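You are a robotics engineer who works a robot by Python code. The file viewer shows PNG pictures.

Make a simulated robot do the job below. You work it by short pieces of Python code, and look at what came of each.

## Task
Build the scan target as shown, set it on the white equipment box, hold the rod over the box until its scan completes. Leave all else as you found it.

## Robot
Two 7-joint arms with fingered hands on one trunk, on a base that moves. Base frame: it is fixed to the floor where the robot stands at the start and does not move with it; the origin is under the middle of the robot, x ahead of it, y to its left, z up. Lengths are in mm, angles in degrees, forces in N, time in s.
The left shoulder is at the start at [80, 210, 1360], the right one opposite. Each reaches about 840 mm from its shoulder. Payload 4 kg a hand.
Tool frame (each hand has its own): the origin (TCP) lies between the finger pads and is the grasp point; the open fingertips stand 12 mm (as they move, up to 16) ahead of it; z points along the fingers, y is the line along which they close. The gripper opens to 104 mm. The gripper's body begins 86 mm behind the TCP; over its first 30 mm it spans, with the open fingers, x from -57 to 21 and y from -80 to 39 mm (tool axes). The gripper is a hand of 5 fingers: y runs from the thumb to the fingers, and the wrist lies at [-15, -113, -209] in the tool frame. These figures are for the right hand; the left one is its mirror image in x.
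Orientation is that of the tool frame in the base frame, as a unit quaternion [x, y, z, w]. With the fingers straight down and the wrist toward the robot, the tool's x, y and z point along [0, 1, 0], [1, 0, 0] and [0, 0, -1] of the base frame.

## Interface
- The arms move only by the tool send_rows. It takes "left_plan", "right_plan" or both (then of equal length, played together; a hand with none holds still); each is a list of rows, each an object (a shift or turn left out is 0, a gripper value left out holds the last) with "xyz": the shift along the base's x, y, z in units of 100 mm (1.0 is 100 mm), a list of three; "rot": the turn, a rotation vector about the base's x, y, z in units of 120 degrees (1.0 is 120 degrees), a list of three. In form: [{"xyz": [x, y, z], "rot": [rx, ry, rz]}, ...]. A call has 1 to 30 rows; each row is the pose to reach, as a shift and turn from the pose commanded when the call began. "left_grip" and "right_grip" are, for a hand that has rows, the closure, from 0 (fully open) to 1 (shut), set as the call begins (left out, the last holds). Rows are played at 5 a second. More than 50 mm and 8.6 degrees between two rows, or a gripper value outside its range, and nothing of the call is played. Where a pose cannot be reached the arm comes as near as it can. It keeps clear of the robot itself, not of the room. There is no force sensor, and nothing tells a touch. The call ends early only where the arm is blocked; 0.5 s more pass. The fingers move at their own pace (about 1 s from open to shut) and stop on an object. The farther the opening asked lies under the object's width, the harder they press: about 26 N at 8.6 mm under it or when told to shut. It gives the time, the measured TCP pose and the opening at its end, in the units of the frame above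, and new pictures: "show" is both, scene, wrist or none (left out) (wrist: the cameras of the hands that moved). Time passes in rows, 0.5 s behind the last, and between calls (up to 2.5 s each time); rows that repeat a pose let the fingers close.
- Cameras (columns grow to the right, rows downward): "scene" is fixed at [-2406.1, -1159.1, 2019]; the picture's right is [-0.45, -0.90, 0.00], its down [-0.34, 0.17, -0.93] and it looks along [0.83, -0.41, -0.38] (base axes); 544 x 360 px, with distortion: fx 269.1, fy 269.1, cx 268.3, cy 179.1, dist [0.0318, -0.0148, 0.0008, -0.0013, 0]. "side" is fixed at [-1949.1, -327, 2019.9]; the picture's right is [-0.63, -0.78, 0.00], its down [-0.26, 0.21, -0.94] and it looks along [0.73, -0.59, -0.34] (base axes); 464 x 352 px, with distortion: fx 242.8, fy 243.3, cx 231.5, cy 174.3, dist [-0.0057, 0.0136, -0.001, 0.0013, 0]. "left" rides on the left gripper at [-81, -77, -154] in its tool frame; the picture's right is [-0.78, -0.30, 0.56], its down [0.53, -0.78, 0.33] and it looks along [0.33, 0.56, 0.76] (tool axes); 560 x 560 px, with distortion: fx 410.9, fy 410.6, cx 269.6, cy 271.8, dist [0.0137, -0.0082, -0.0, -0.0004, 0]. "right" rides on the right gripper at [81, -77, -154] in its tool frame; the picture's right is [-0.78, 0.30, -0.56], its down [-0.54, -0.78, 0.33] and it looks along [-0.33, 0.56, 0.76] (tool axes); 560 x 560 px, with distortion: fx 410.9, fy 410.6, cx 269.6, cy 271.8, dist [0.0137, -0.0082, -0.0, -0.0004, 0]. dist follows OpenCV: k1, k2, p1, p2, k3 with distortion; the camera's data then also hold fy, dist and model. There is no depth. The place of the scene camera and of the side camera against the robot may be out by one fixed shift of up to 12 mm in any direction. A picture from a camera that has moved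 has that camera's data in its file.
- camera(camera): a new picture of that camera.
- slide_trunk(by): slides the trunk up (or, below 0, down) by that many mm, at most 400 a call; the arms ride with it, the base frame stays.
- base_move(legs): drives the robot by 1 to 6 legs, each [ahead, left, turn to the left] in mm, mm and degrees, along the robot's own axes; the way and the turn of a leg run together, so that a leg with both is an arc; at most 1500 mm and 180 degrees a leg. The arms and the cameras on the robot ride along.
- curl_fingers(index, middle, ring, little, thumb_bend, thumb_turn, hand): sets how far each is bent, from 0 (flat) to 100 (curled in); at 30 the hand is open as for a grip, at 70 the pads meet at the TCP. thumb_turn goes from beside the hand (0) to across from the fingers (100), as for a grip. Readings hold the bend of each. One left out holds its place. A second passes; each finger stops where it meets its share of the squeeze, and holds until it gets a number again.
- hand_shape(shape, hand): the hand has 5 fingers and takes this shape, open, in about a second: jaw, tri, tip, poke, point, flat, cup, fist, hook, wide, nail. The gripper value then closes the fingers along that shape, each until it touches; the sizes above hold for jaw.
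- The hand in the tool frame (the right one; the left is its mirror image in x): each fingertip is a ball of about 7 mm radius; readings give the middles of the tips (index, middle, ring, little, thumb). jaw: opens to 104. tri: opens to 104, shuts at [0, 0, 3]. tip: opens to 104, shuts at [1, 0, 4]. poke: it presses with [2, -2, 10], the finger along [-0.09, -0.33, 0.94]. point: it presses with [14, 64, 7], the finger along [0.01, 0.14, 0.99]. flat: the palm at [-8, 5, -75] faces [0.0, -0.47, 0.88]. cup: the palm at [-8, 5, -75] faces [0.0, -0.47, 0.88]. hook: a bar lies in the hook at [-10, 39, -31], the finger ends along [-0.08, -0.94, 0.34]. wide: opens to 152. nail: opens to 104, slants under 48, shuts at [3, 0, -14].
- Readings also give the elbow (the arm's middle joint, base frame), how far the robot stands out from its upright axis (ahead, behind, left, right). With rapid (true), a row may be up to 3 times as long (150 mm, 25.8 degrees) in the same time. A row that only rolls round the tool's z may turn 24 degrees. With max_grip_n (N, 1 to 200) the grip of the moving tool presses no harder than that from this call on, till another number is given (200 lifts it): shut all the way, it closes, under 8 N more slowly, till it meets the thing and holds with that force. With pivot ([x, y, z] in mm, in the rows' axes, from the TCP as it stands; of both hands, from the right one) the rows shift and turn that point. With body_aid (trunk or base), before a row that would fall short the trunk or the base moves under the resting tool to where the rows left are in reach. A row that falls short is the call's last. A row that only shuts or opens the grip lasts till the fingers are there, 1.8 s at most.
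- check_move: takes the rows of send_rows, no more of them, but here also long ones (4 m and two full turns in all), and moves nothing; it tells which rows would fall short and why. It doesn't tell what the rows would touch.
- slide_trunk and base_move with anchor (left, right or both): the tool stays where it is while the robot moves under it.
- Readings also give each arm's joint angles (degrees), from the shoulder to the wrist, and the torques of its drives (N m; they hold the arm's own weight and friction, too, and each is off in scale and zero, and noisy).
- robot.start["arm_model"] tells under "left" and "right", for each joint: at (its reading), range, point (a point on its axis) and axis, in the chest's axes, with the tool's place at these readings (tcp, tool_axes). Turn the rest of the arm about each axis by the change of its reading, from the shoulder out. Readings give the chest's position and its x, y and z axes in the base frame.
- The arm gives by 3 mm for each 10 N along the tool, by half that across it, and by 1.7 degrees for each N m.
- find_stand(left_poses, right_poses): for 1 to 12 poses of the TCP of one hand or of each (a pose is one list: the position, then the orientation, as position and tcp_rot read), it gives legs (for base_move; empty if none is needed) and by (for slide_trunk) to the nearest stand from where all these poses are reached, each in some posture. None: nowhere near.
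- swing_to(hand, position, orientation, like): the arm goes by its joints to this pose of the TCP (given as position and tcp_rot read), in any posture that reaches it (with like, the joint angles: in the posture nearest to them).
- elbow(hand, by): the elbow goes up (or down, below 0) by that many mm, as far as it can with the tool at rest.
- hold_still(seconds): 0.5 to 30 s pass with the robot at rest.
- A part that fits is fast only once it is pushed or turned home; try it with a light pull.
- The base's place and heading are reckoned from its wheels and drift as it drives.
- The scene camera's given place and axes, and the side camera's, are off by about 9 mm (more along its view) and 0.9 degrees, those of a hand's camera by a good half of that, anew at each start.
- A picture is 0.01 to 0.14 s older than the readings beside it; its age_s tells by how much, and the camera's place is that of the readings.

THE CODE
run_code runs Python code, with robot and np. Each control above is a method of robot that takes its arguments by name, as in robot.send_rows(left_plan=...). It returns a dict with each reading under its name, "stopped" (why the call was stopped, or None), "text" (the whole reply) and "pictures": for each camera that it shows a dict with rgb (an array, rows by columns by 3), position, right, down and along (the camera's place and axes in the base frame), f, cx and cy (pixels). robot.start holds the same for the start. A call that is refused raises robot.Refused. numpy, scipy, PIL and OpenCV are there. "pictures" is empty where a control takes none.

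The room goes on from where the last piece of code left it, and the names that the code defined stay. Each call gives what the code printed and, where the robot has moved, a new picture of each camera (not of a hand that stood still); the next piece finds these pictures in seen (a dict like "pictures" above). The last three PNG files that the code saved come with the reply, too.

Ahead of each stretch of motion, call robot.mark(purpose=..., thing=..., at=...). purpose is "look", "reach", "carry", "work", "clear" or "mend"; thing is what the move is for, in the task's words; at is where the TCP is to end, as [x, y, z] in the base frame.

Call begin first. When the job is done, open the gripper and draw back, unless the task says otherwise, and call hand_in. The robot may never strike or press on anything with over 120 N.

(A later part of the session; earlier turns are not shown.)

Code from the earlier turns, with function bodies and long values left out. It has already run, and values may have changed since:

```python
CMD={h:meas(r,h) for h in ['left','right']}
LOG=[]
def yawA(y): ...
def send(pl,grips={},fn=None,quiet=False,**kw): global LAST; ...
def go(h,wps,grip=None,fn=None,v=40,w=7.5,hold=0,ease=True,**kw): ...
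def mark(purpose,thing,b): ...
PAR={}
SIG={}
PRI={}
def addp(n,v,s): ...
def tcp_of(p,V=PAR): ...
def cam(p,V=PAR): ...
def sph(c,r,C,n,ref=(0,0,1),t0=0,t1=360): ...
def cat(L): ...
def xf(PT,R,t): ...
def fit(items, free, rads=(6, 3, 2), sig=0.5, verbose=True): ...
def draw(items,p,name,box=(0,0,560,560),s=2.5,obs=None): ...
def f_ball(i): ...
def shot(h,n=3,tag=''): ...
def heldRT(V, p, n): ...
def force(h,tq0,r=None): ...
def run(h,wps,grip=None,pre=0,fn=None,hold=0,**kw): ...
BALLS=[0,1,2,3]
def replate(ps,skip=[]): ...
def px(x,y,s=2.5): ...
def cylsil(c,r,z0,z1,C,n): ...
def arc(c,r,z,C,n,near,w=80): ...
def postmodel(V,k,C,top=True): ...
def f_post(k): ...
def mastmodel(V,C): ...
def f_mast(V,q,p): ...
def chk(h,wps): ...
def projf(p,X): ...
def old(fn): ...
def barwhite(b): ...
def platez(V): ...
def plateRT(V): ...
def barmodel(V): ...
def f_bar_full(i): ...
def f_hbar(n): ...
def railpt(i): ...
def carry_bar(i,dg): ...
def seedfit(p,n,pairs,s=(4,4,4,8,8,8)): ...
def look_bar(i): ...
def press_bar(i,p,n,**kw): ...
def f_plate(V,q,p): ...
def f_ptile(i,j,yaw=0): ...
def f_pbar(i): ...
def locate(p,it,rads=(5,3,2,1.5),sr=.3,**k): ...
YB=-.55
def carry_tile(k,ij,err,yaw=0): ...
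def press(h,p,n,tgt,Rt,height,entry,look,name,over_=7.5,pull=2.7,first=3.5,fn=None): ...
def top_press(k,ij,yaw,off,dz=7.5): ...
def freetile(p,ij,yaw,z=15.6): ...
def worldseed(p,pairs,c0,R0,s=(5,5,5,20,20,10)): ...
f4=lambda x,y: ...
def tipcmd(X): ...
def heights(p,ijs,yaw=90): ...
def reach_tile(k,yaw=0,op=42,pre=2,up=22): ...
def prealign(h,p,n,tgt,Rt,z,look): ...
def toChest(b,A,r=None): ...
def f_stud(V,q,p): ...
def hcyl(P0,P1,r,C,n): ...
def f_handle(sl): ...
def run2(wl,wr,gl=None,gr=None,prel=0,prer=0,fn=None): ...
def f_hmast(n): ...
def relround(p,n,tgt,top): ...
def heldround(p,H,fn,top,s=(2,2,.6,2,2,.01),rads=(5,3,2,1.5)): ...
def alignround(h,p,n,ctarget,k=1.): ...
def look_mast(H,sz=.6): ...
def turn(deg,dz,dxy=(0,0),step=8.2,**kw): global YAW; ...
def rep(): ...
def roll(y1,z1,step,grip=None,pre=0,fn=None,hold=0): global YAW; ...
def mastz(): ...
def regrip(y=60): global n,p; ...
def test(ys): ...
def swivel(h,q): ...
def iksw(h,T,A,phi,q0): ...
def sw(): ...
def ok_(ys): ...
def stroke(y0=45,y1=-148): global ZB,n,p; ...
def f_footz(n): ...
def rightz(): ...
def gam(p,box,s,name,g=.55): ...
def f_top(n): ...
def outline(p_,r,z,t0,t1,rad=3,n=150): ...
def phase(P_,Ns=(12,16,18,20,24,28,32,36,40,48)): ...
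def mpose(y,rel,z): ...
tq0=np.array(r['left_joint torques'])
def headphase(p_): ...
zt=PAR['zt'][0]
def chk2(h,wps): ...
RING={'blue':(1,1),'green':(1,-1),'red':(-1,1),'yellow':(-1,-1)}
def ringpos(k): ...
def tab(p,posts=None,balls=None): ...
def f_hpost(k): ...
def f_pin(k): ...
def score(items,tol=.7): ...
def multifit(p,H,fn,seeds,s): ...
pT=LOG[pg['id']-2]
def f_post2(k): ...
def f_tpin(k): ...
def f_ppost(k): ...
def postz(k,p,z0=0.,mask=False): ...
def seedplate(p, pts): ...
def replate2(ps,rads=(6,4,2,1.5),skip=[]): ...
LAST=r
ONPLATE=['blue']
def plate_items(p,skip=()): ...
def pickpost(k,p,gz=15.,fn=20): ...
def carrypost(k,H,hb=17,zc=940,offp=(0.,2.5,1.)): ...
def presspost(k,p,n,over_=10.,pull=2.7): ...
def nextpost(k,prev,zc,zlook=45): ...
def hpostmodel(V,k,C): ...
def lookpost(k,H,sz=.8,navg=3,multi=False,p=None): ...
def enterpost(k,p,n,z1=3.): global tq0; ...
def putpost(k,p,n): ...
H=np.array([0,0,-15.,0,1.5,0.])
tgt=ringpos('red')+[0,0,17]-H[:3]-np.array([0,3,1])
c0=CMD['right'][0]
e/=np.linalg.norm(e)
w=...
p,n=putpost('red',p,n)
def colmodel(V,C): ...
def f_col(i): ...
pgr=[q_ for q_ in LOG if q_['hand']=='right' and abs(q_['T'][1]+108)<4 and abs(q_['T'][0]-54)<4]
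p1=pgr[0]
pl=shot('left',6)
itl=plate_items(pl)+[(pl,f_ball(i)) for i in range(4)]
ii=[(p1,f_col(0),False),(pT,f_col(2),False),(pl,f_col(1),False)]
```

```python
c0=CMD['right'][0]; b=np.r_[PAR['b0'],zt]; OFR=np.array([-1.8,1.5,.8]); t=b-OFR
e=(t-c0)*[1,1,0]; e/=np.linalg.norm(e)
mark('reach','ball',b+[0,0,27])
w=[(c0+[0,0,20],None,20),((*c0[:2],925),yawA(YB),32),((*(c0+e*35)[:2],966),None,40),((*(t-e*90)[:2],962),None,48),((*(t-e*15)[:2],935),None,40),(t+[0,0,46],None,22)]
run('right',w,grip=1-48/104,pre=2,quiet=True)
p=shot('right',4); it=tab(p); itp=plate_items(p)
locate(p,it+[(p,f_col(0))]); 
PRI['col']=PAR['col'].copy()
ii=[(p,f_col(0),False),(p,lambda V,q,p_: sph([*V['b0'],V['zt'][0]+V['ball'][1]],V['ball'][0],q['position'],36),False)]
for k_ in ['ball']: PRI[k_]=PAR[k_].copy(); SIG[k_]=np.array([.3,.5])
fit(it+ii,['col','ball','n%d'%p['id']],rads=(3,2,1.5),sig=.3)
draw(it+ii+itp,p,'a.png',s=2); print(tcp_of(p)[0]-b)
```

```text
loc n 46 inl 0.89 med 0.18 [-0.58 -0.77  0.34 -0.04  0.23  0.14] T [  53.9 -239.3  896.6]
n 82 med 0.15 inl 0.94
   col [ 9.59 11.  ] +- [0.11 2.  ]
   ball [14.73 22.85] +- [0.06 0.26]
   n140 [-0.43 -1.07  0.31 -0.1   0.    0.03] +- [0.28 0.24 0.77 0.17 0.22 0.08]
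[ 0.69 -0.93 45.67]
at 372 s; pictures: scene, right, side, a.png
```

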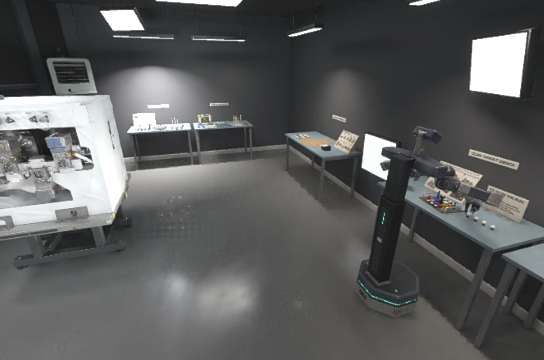

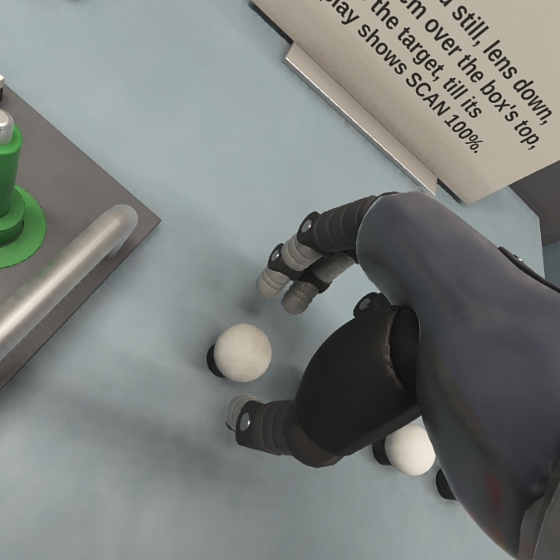

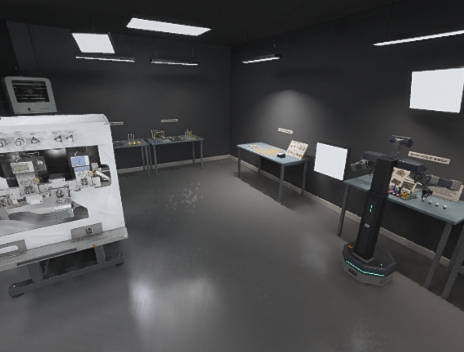

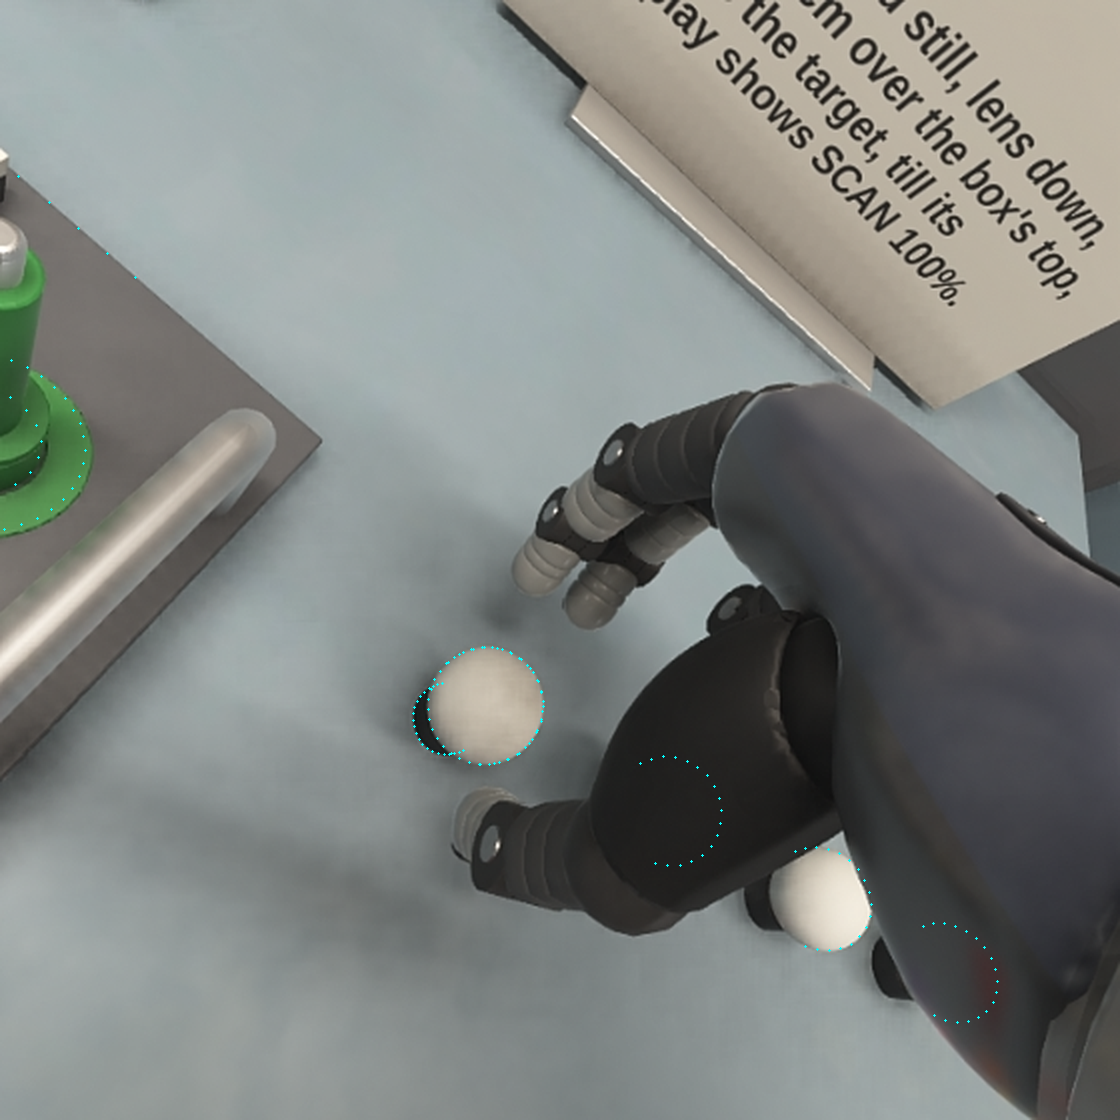

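```python
def ballmodel(V,C):
    r,hc=V['ball']; d=V['col']
    return cat([sph((0,0,0),r,C,40),arc((0,0),d[0],-hc,C,24,True,75)])
def f_hball(n):
    def f(V,q,p):
        R,c=heldRT(V,p,n); return xf(ballmodel(V,R.T@(q['position']-c)),R,c)
    return f
def posttop(k): return ringpos(k)+[0,0,PAR['ph_'+k][0]-.1]
def f_spost(k):
    # seated post: foot and lower shaft
    def f(V,q,p):
        R,c=plateRT(V); d=V['pd']; c=c+R@np.array([RING[k][0]*d[3],RING[k][1]*d[2],-.1])
        C=R.T@(q['position']-c); e=V['post']; h=V['ph_'+k][0]; o=(0,0)
        return xf(cat([cylsil(o,e[0],2,e[1]-1,C,4),arc(o,e[0],e[1],C,12,True,100),cylsil(o,e[2],e[1]+8,h-1,C,10)]),R,c)
    return f
def full_items(p): return plate_items(p)+[(p,f_spost(k)) for k in RING]
def relball(p,n,k):
    R,c=heldRT(PAR,p,n); bt=c-R[:,2]*PAR['ball'][1]-posttop(k)
    print('socket rel',bt.round(2),'centre xy',(c-posttop(k))[:2].round(2),'tilt',np.degrees(R[:2,2]).round(1),'| tcp-cmd',(tcp_of(p)[0]-p['cmd']).round(1),'in hand',PAR[n].round(1)); return bt
def lookball(k,H,sz=.3,navg=3,multi=False,p=None):
    if p is None: p=shot('right',navg)
    it=full_items(p); locate(p,it,rads=(5,3,2,1.5))
    seeds=[np.zeros(6)]
    if multi: seeds+=[np.array([dx,dy,0,rx,ry,0.]) for dx,dy in ((0,0),(2,0),(-2,0),(0,2),(0,-2)) for rx,ry in ((0,0),(5,0),(-5,0),(0,5),(0,-5))]
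    n,ih=multifit(p,H,f_hball,seeds,(2,2,sz,5,5,.01)); relball(p,n,k); lookball.d=it+ih; return p,n
def pickball(i,p,gz=27.2,fn=20):
    b=np.r_[PAR['b%d'%i],zt]; off=tcp_of(p)[0]-p['cmd']
    g=b+[0,.5,gz]-off
    mark('reach','ball',g)
    run('right',[(g,None,14)],quiet=True)
    r=send({'right':[CMD['right']]},{'right':1.0},fn=fn,quiet=True); print('open',r['right_opening'],r['right_fingertips'])
    BALLS.remove(i)
    return r['right_opening']
def carryball(k,zc,hb=16,offp=(-1.3,3.3,.5),lead=70):
    tgt=posttop(k)+[0,0,hb+27.2]-np.array(offp); c0=CMD['right'][0]
    mark('carry','ball',tgt)
    e=(tgt-c0)*[1,1,0]; e/=np.linalg.norm(e); zc=max(zc,tgt[2]+16)
    w=[(c0+[0,0,35],None,22),((*(c0+e*lead*.4)[:2],max(c0[2]+60,zc-25)),None,45),((*(c0+e*lead)[:2],zc),None,45),((*(tgt-e*22)[:2],zc),None,48),(tgt+[0,0,min(25,zc-tgt[2]-4)],None,30),(tgt,None,13)]
    run('right',w,quiet=True)
o=pickball(0,p)
HB=np.array([0,0,-4.3,0,0,0.])
if 20<o<31:
    carryball('red',985)
    p,n=lookball('red',HB,multi=True)
    draw(lookball.d,p,'a.png',box=(160,260,380,440),s=6)
```

```text
open 24.4 [[9.1, 13.8, 5.0], [-9.2, 18.2, 3.6], [-25.0, -7.0, -56.2], [-35.8, -8.0, -63.0], [-0.6, -24.1, 2.7]]
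loc n 280 inl 0.89 med 0.26 [ 0.57  0.5  -0.26 -0.23 -0.19  0.06] T [  0.1 100.3 935.9]
46.8 [-3.33 -0.77 -4.33 -0.38  0.12  0.  ]
46.7 [-3.33 -0.76 -4.32 -0.34  0.11  0.  ]
46.7 [-3.34 -0.76 -4.32 -0.39  0.09 -0.  ]
46.6 [-3.3  -0.77 -4.36 -0.36  0.15  0.  ]
socket rel [-3.94 -0.96 14.51] centre xy [-3.98 -0.74] tilt [-0.1  0.6] | tcp-cmd [-2.   3.3 -1. ] in hand [-3.3 -0.8 -4.3 -0.4  0.1  0. ]
at 378 s; pictures: scene, right, side, a.png
```

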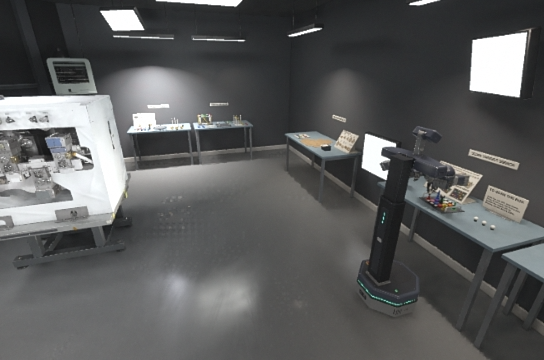

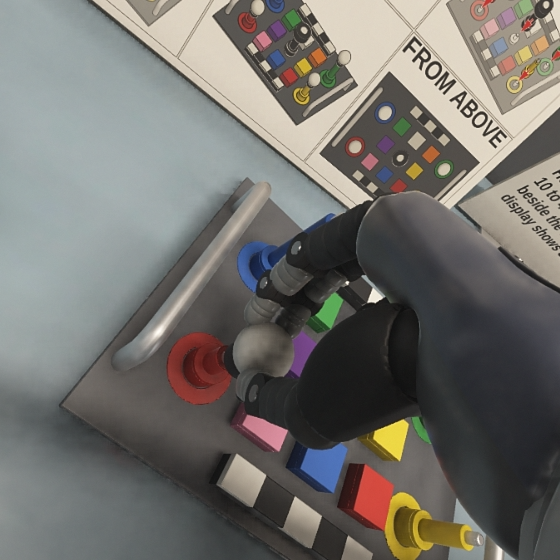

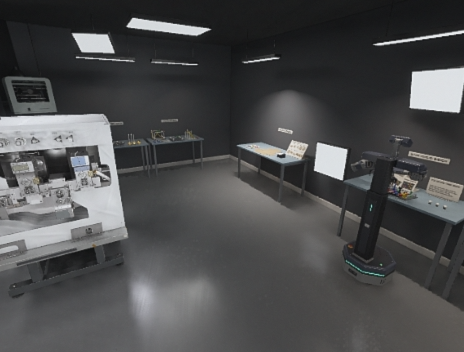

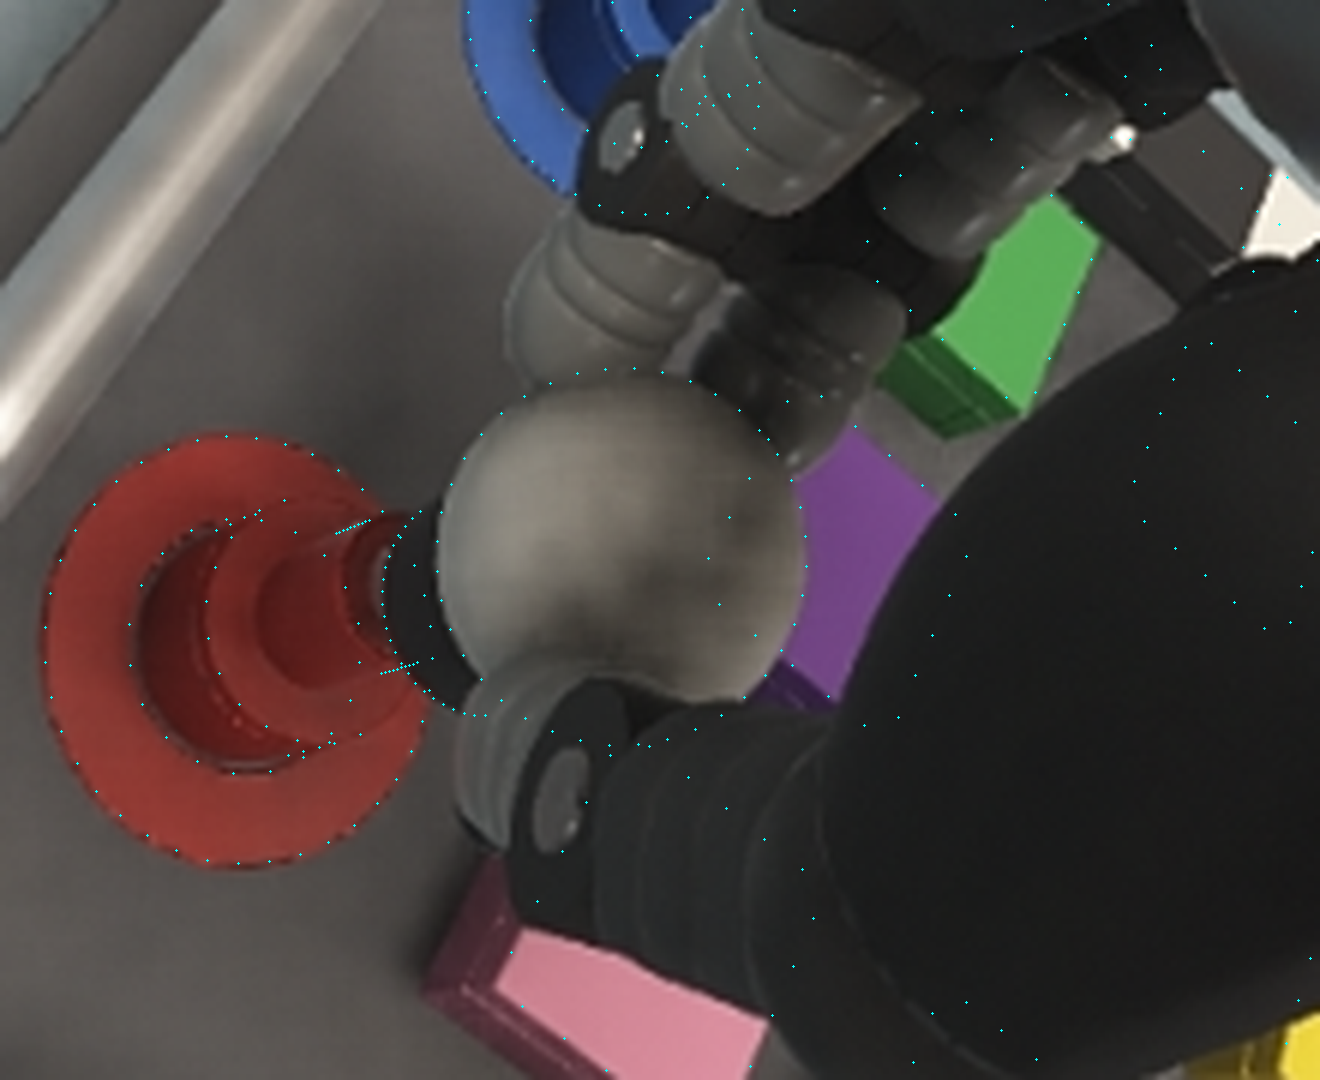

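```python
def f_pball(k):
    def f(V,q,p):
        R,c=plateRT(V); d=V['pd']; c=c+R@np.array([RING[k][0]*d[3],RING[k][1]*d[2],V['ph_'+k][0]-.1+V['ball'][1]+V['bz_'+k][0]])
        return xf(ballmodel(V,R.T@(q['position']-c)),R,c)
    return f
def ballz(k,p,z0=0.,mask=False):
    best=[]
    for z in (z0-1.5,z0,z0+1.5):
        addp('bz_'+k,[z],3); ii=[(p,f_pball(k),mask)]; fit(ii,['bz_'+k],rads=(2,1.5),verbose=False,sig=.4); best.append((score(ii)[0],PAR['bz_'+k][0]))
    best.sort(reverse=True); PAR['bz_'+k]=np.array([best[0][1]]); print('ball z',k,np.round(best,2).tolist()); return best[0][1]
def enterball(k,p,n,z1=3.):
    global tq0
    tq0=np.array(LAST['right_joint torques'])
    pos,A=alignround('right',p,n,posttop(k)+[0,0,PAR['ball'][1]],k=1.); mark('work','ball',pos)
    go('right',[(pos+[0,0,12.],A,4),(pos+[0,0,z1],None,3.5)],quiet=True); print('F',force('right',tq0))
    return lookball(k,PAR[n],sz=.3)
def pressball(k,p,n,over_=10.5,pull=3.3):
    z_=ballz(k,p,3)
    if z_>5.5: print('NOT ENTERED'); return p,n,False
    off=(tcp_of(p)[0]-p['cmd'])[2]
    neutral=CMD['right'][0]-[0,0,z_]
    go('right',[(neutral-[0,0,over_],None,3.5)],quiet=True); print('F press',force('right',tq0))
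    p,n=lookball(k,PAR[n],sz=1.2); z1=ballz(k,p); T1=tcp_of(p)[0][2]; print(p['tips'][[0,1,4]].tolist())
    go('right',[((*neutral[:2],T1-off+pull),None,4.5)],quiet=True); print('F pull',force('right',tq0))
    p,n=lookball(k,PAR[n],sz=1.2); z2=ballz(k,p); hr=tcp_of(p)[0][2]-T1; print('hand rise',round(hr,2),'ball rise',round(z2-z1,2),p['tips'][[0,1,4]].tolist())
    return p,n,(z2<.9 and hr<pull-1.)
p,n=enterball('red',p,n); ballz('red',p,3)
draw(lookball.d,p,'a.png',box=(160,260,380,440),s=6);
```

```text
F [ 1.1 -0.3 -9.7]
loc n 244 inl 0.86 med 0.27 [ 0.26  1.68 -0.37 -0.09 -0.14  0.05] T [  5.5 101.1 931.1]
45.0 [-3.22 -1.93 -4.07 -0.64  0.15  0.  ]
socket rel [ 1.61 -1.05  9.91] centre xy [ 1.56 -0.99] tilt [-0.1  0.1] | tcp-cmd [-0.5  3.5  5.7] in hand [-3.2 -1.9 -4.1 -0.6  0.1  0. ]
ball z red [[20.28, 3.78], [18.49, 3.92], [16.59, 5.49]]
at 379 s; pictures: scene, right, side, a.png
```

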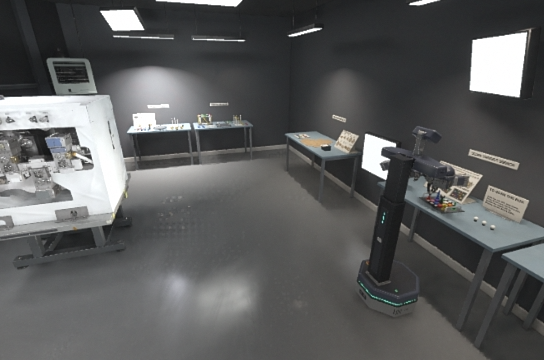

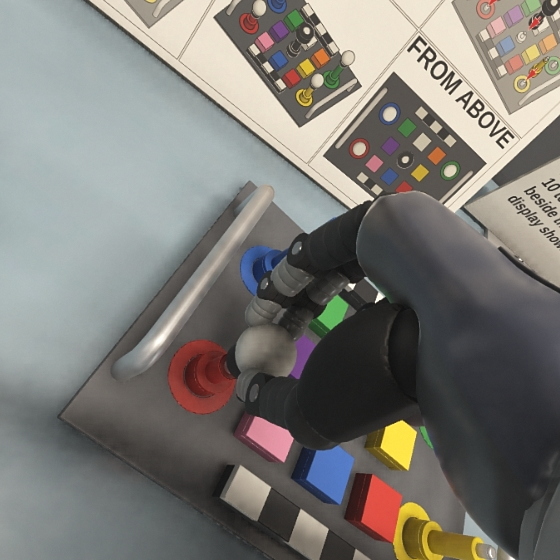

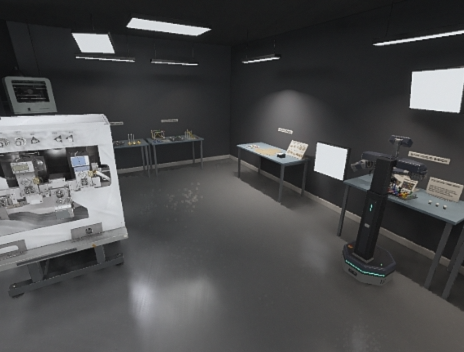

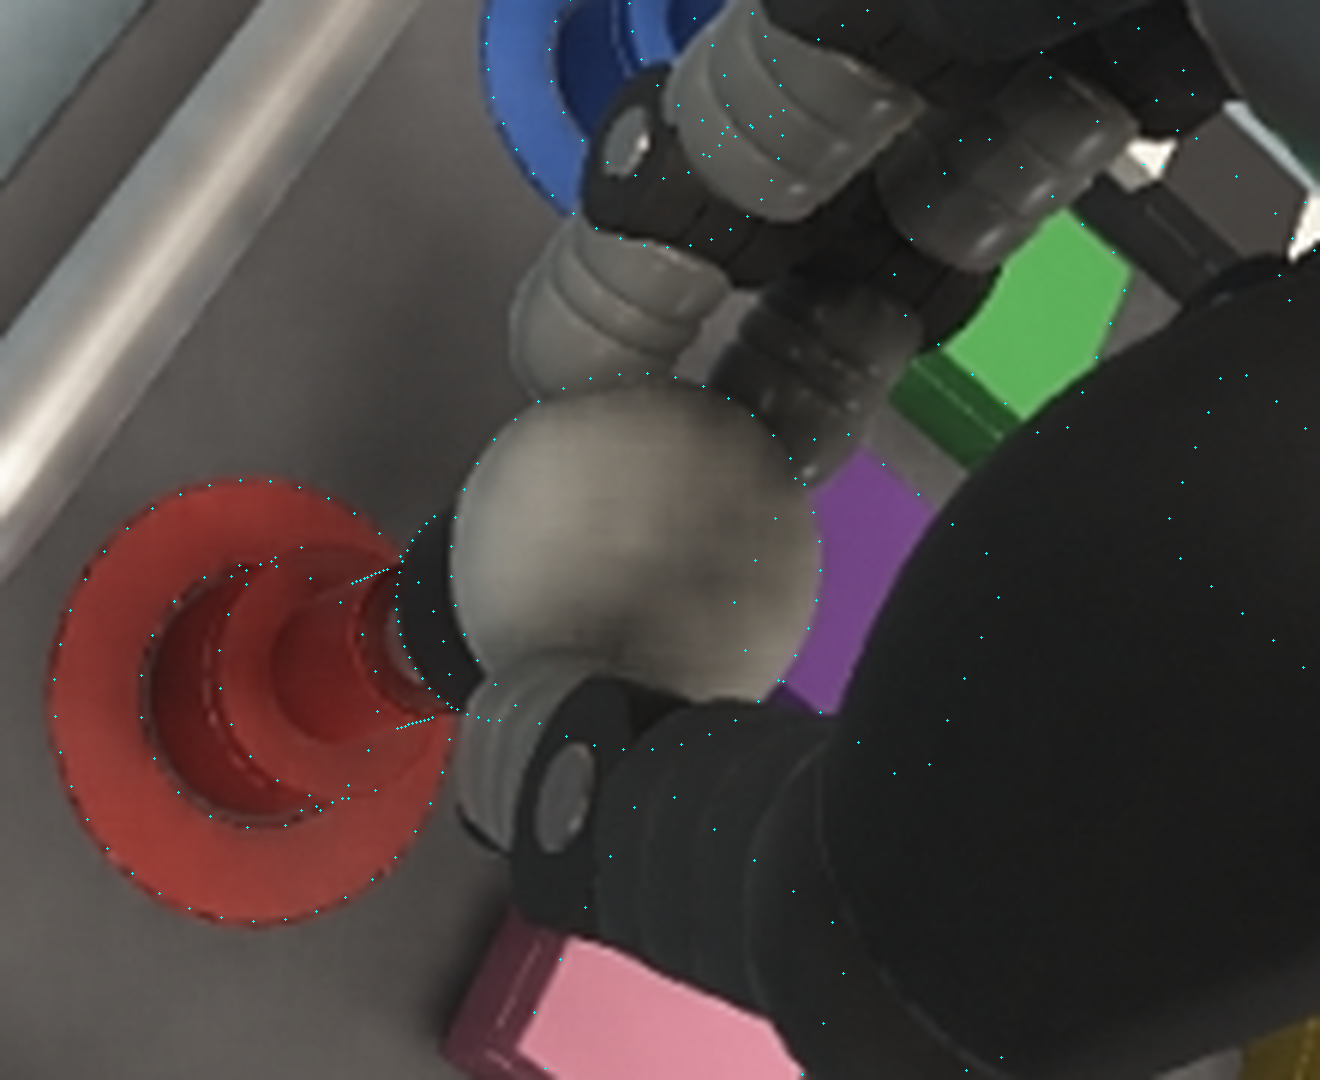

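```python
c0=CMD['right'][0]
mark('mend','ball',c0+[-1.4,1,7])
go('right',[(c0+[0,0,7.],None,5),(c0+[-1.4,1.0,7.6],None,3)],quiet=True)
p,n=lookball('red',PAR[n]); print(force('right',tq0))
pl=shot('left',4); itl=full_items(pl); locate(pl,itl)
def f_lball(n,p0):
    def f(V,q,p):
        R,c=heldRT(V,p0,n); return xf(ballmodel(V,R.T@(q['position']-c)),R,c)
    return f
u=projf(cam(pl),np.array([posttop('red')]))[0]; bx=(int(u[0]-50),int(u[1]-60),int(u[0]+50),int(u[1]+40))
draw(itl+[(pl,f_lball(n,p))],pl,'b.png',box=bx,s=9)
draw(lookball.d,p,'a.png',box=(160,260,380,440),s=6);
```

```text
loc n 254 inl 0.86 med 0.27 [ 0.51 -0.44 -0.95 -0.14 -0.1   0.03] T [  3.9 101.6 933. ]
46.5 [-3.35 -0.81 -4.1  -0.94 -0.36  0.  ]
socket rel [ 0.05  0.35 11.85] centre xy [-0.18  0.59] tilt [-0.6  0.6] | tcp-cmd [-0.7  3.   0. ] in hand [-3.4 -0.8 -4.1 -0.9 -0.4  0. ]
[-1.2 -0.9  2. ]
loc n 401 inl 0.85 med 0.24 [ 1.11 -0.37 -0.37  0.12  0.19 -0.12] T [-10.3 311.8 982.2]
at 380 s; pictures: scene, side, b.png, a.png
```

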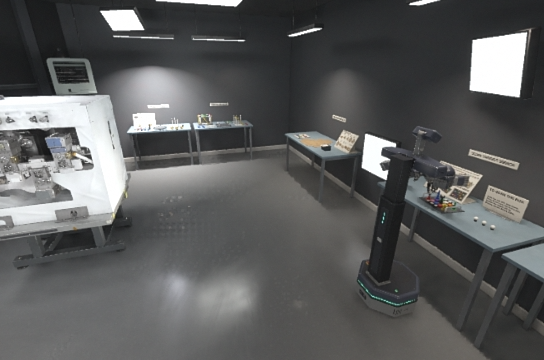

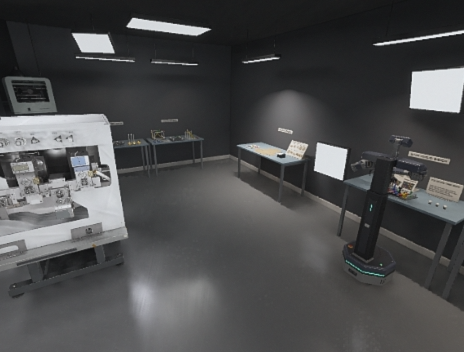

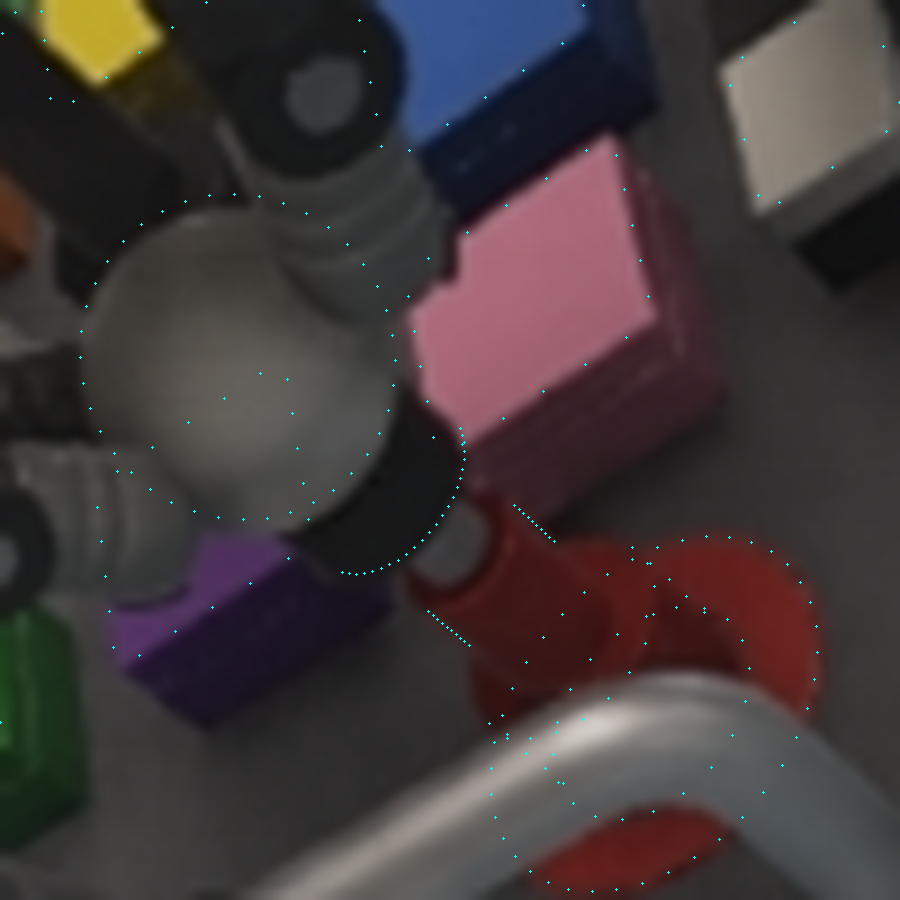

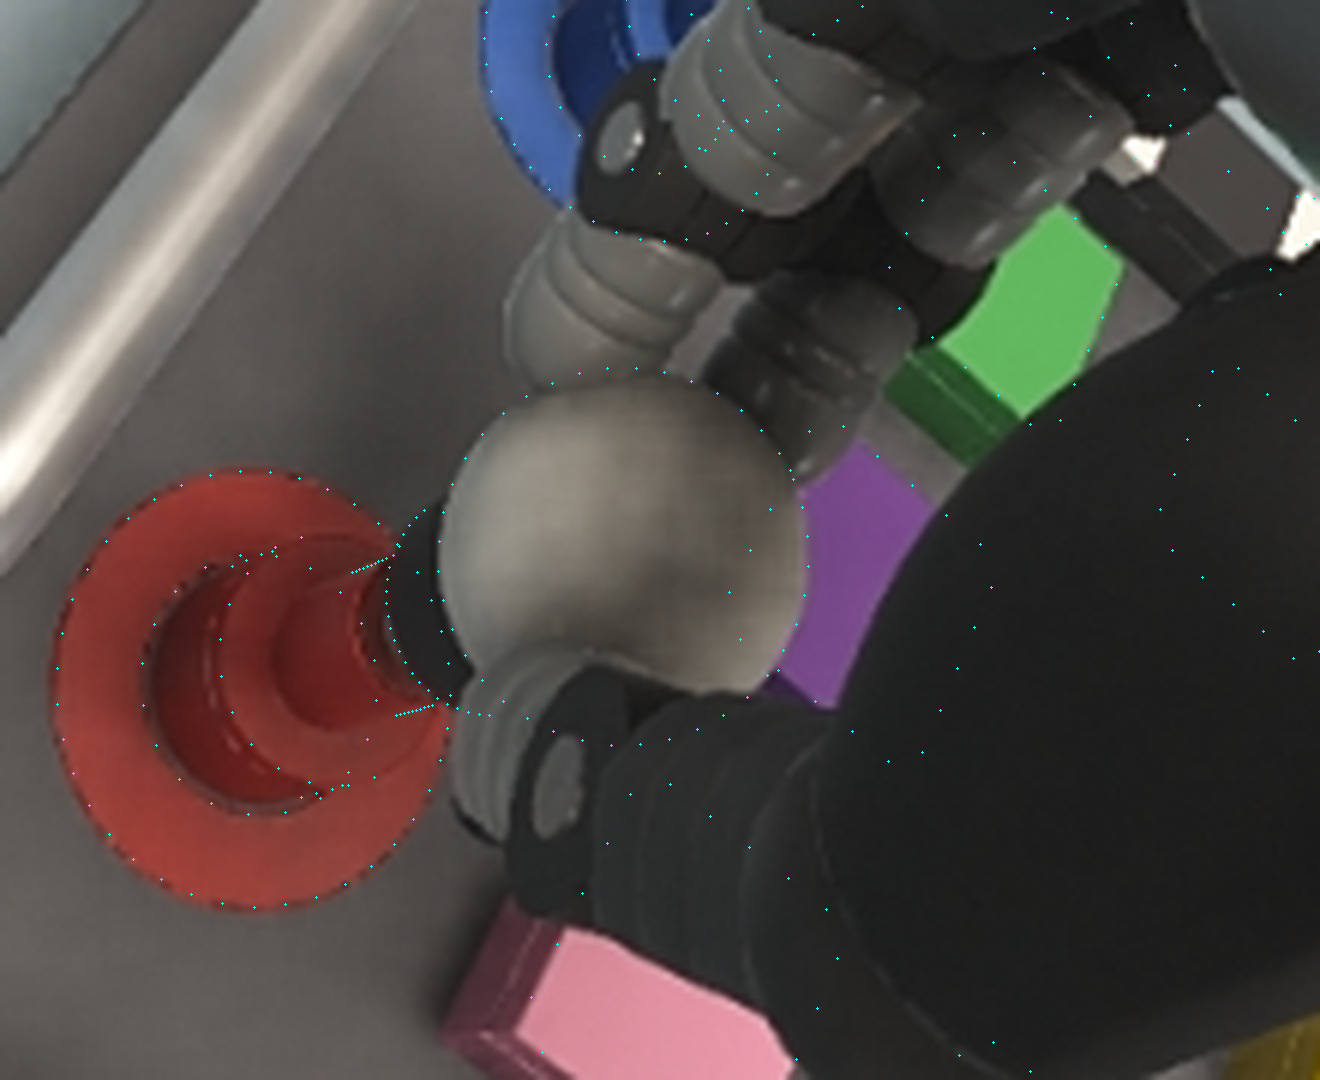

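```python
def lowerball(k,p,n,z1=3.5):
    global tq0
    tq0=np.array(LAST['right_joint torques'])
    bt=relball(p,n,k); c0=CMD['right'][0]; d=-bt[:2]*(np.linalg.norm(bt[:2])>.45)
    mark('work','ball',c0-[0,0,bt[2]])
    go('right',[(c0+[*d,-min(1.,max(bt[2]-11,0.1))],None,2.5),(c0+[*d,z1-bt[2]],None,3.)],quiet=True); print('F',force('right',tq0))
    p,n=lookball(k,PAR[n],sz=.3); return p,n,relball(p,n,k)
p,n,bt=lowerball('red',p,n)
if bt[2]<6:
    p,n,ok=pressball('red',p,n); print(ok)
draw([(p,f_pball('red'))],p,'a.png',box=(160,260,380,440),s=6);
```

```text
socket rel [ 0.05  0.35 11.85] centre xy [-0.18  0.59] tilt [-0.6  0.6] | tcp-cmd [-0.7  3.   0. ] in hand [-3.4 -0.8 -4.1 -0.9 -0.4  0. ]
F [ 0.9 -0.3 -1. ]
loc n 213 inl 0.85 med 0.26 [ 0.4   0.33 -0.08 -0.14 -0.03 -0.02] T [  3.9 102.  925.1]
45.8 [-3.52 -0.92 -4.12 -0.46  0.21  0.  ]
socket rel [-0.39  0.83  3.86] centre xy [-0.37  0.89] tilt [0.1 0.1] | tcp-cmd [-0.7  3.4  0.4] in hand [-3.5 -0.9 -4.1 -0.5  0.2  0. ]
socket rel [-0.39  0.83  3.86] centre xy [-0.37  0.89] tilt [0.1 0.1] | tcp-cmd [-0.7  3.4  0.4] in hand [-3.5 -0.9 -4.1 -0.5  0.2  0. ]
ball z red [[36.47, 2.38], [36.36, 2.38], [36.33, 2.38]]
F press [  5.2   2.7 -22.7]
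loc n 198 inl 0.87 med 0.25 [ 1.4   0.4  -1.05  0.05 -0.08 -0.03] T [  3.9 103.1 922.3]
45.7 [-4.05 -1.82 -3.3  -1.53 -0.67  0.  ]
socket rel [-0.46  0.81  1.84] centre xy [-0.91  1.14] tilt [-1.1  0.8] | tcp-cmd [-0.8  4.5 10.5] in hand [-4.1 -1.8 -3.3 -1.5 -0.7  0. ]
ball z red [[36.35, -0.05], [36.31, -0.07], [35.76, -0.05]]
[[8.1, 12.8, 2.7], [-9.8, 15.5, 2.2], [0.6, -20.4, 2.8]]
F pull [ 1.4 -2.5  1.6]
loc n 210 inl 0.86 med 0.22 [ 0.74 -0.6  -1.01 -0.12 -0.16 -0.01] T [  3.2 102.7 923.7]
47.9 [-3.51 -1.41 -4.44 -1.16 -0.94  0.  ]
socket rel [-0.66  0.77  2.17] centre xy [-1.09  1.09] tilt [-1.1  0.8] | tcp-cmd [-1.5  4.1 -1.5] in hand [-3.5 -1.4 -4.4 -1.2 -0.9  0. ]
ball z red [[41.23, 0.1], [41.21, 0.1], [41.21, 0.1]]
hand rise 1.42 ball rise 0.14 [[8.1, 12.8, 2.7], [-9.8, 15.5, 2.2], [0.3, -18.5, 3.2]]
True
at 384 s; pictures: scene, right, side, a.png
```

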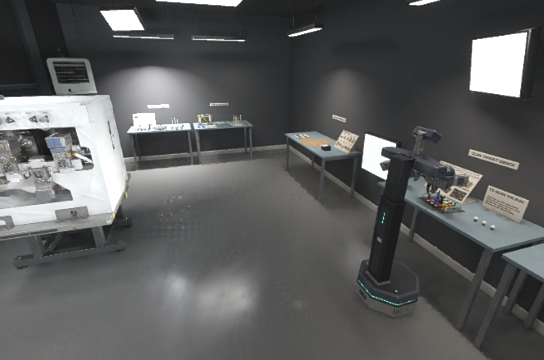

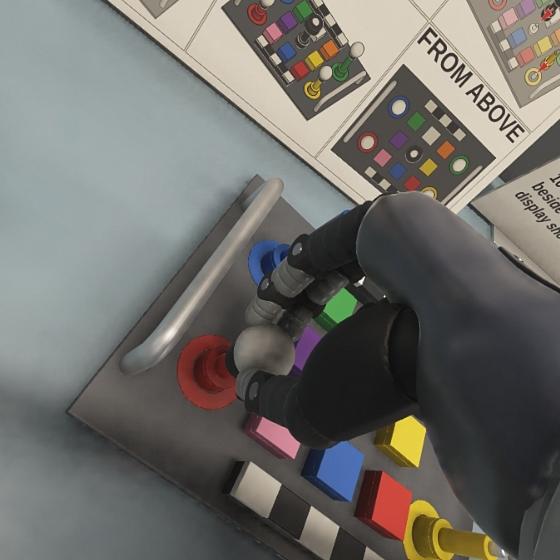

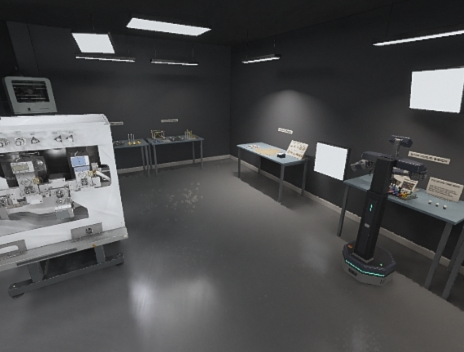

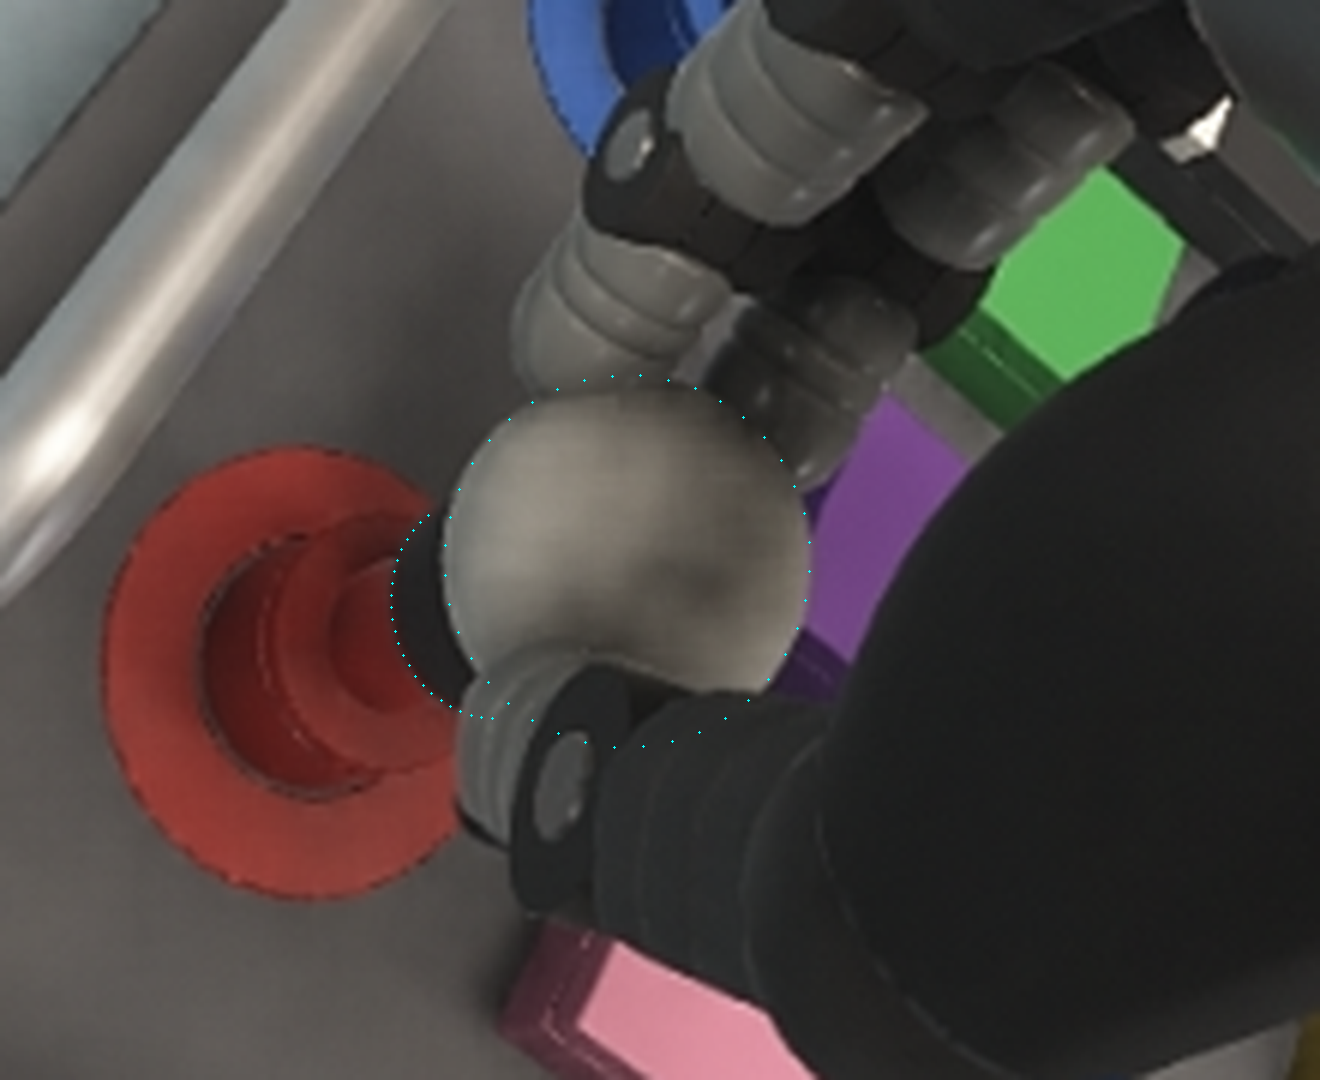

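```python
BON=['red']
BIAS=np.array([-.55,.75,1.7])
def nextball(i,zc,lead=90):
    c0=CMD['right'][0]; b=np.r_[PAR['b%d'%i],zt]; t=b-OFR
    e=(t-c0)*[1,1,0]; e/=np.linalg.norm(e); zc=max(zc,c0[2]+42)
    mark('reach','ball',b+[0,0,27])
    w=[(c0+[0,0,15],None,18),(c0+[0,0,32],yawA(YB),30),((*(c0+e*30)[:2],zc),None,40),((*(t-e*lead)[:2],zc-4),None,48),((*(t-e*15)[:2],935),None,40),(t+[0,0,46],None,22)]
    run('right',w,grip=1-48/104,pre=2,quiet=True)
    p=shot('right',3); it=tab(p)+[(p,f_col(i),False)]; locate(p,it); print(tcp_of(p)[0]-b); draw(it,p,'b.png',s=1.3); return p
def relball(p,n,k):
    R,c=heldRT(PAR,p,n); bt=c-R[:,2]*PAR['ball'][1]-posttop(k)-BIAS
    print('socket rel',bt.round(2),'tilt',np.degrees(R[:2,2]).round(1),'| tcp-cmd',(tcp_of(p)[0]-p['cmd']).round(1),'in hand',PAR[n].round(1)); return bt
OFR=np.array([-2.,1.,.6])
p=nextball(1,968)
o=pickball(1,p,gz=26.7)
HB=np.array([-2,-.5,-4.2,0,0,0.])
if 19<o<31:
    carryball('yellow',965,hb=16.5,offp=(-3.3,1.8,0))
    p,n=lookball('yellow',HB,multi=True)
    draw(lookball.d,p,'a.png',box=(160,260,380,440),s=6)
```

```text
loc n 46 inl 0.89 med 0.14 [-0.75 -0.87  0.29 -0.12  0.11 -0.02] T [  51.1 -303.8  897.4]
[-1.63 -0.2  46.43]
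open 22.4 [[9.4, 15.8, 4.3], [-8.7, 17.3, 4.1], [-24.8, -6.9, -54.3], [-35.9, -8.2, -61.7], [0.3, -20.8, 2.8]]
loc n 407 inl 0.92 med 0.2 [-0.14  0.86 -0.31  0.02 -0.02  0.02] T [-32.5 -90.9 952.2]
46.1 [-1.92  0.8  -4.11  1.04 -0.15  0.  ]
46.1 [-1.92  0.79 -4.11  1.08 -0.16 -0.  ]
46.1 [-1.92  0.8  -4.11  1.07 -0.17  0.  ]
46.1 [-1.93  0.8  -4.11  1.08 -0.18  0.  ]
socket rel [-0.2   2.35 14.89] tilt [ 0.  -0.9] | tcp-cmd [-2.1  3.7 -0.2] in hand [-1.9  0.8 -4.1  1.  -0.2  0. ]
at 393 s; pictures: scene, right, side, b.png, a.png
```

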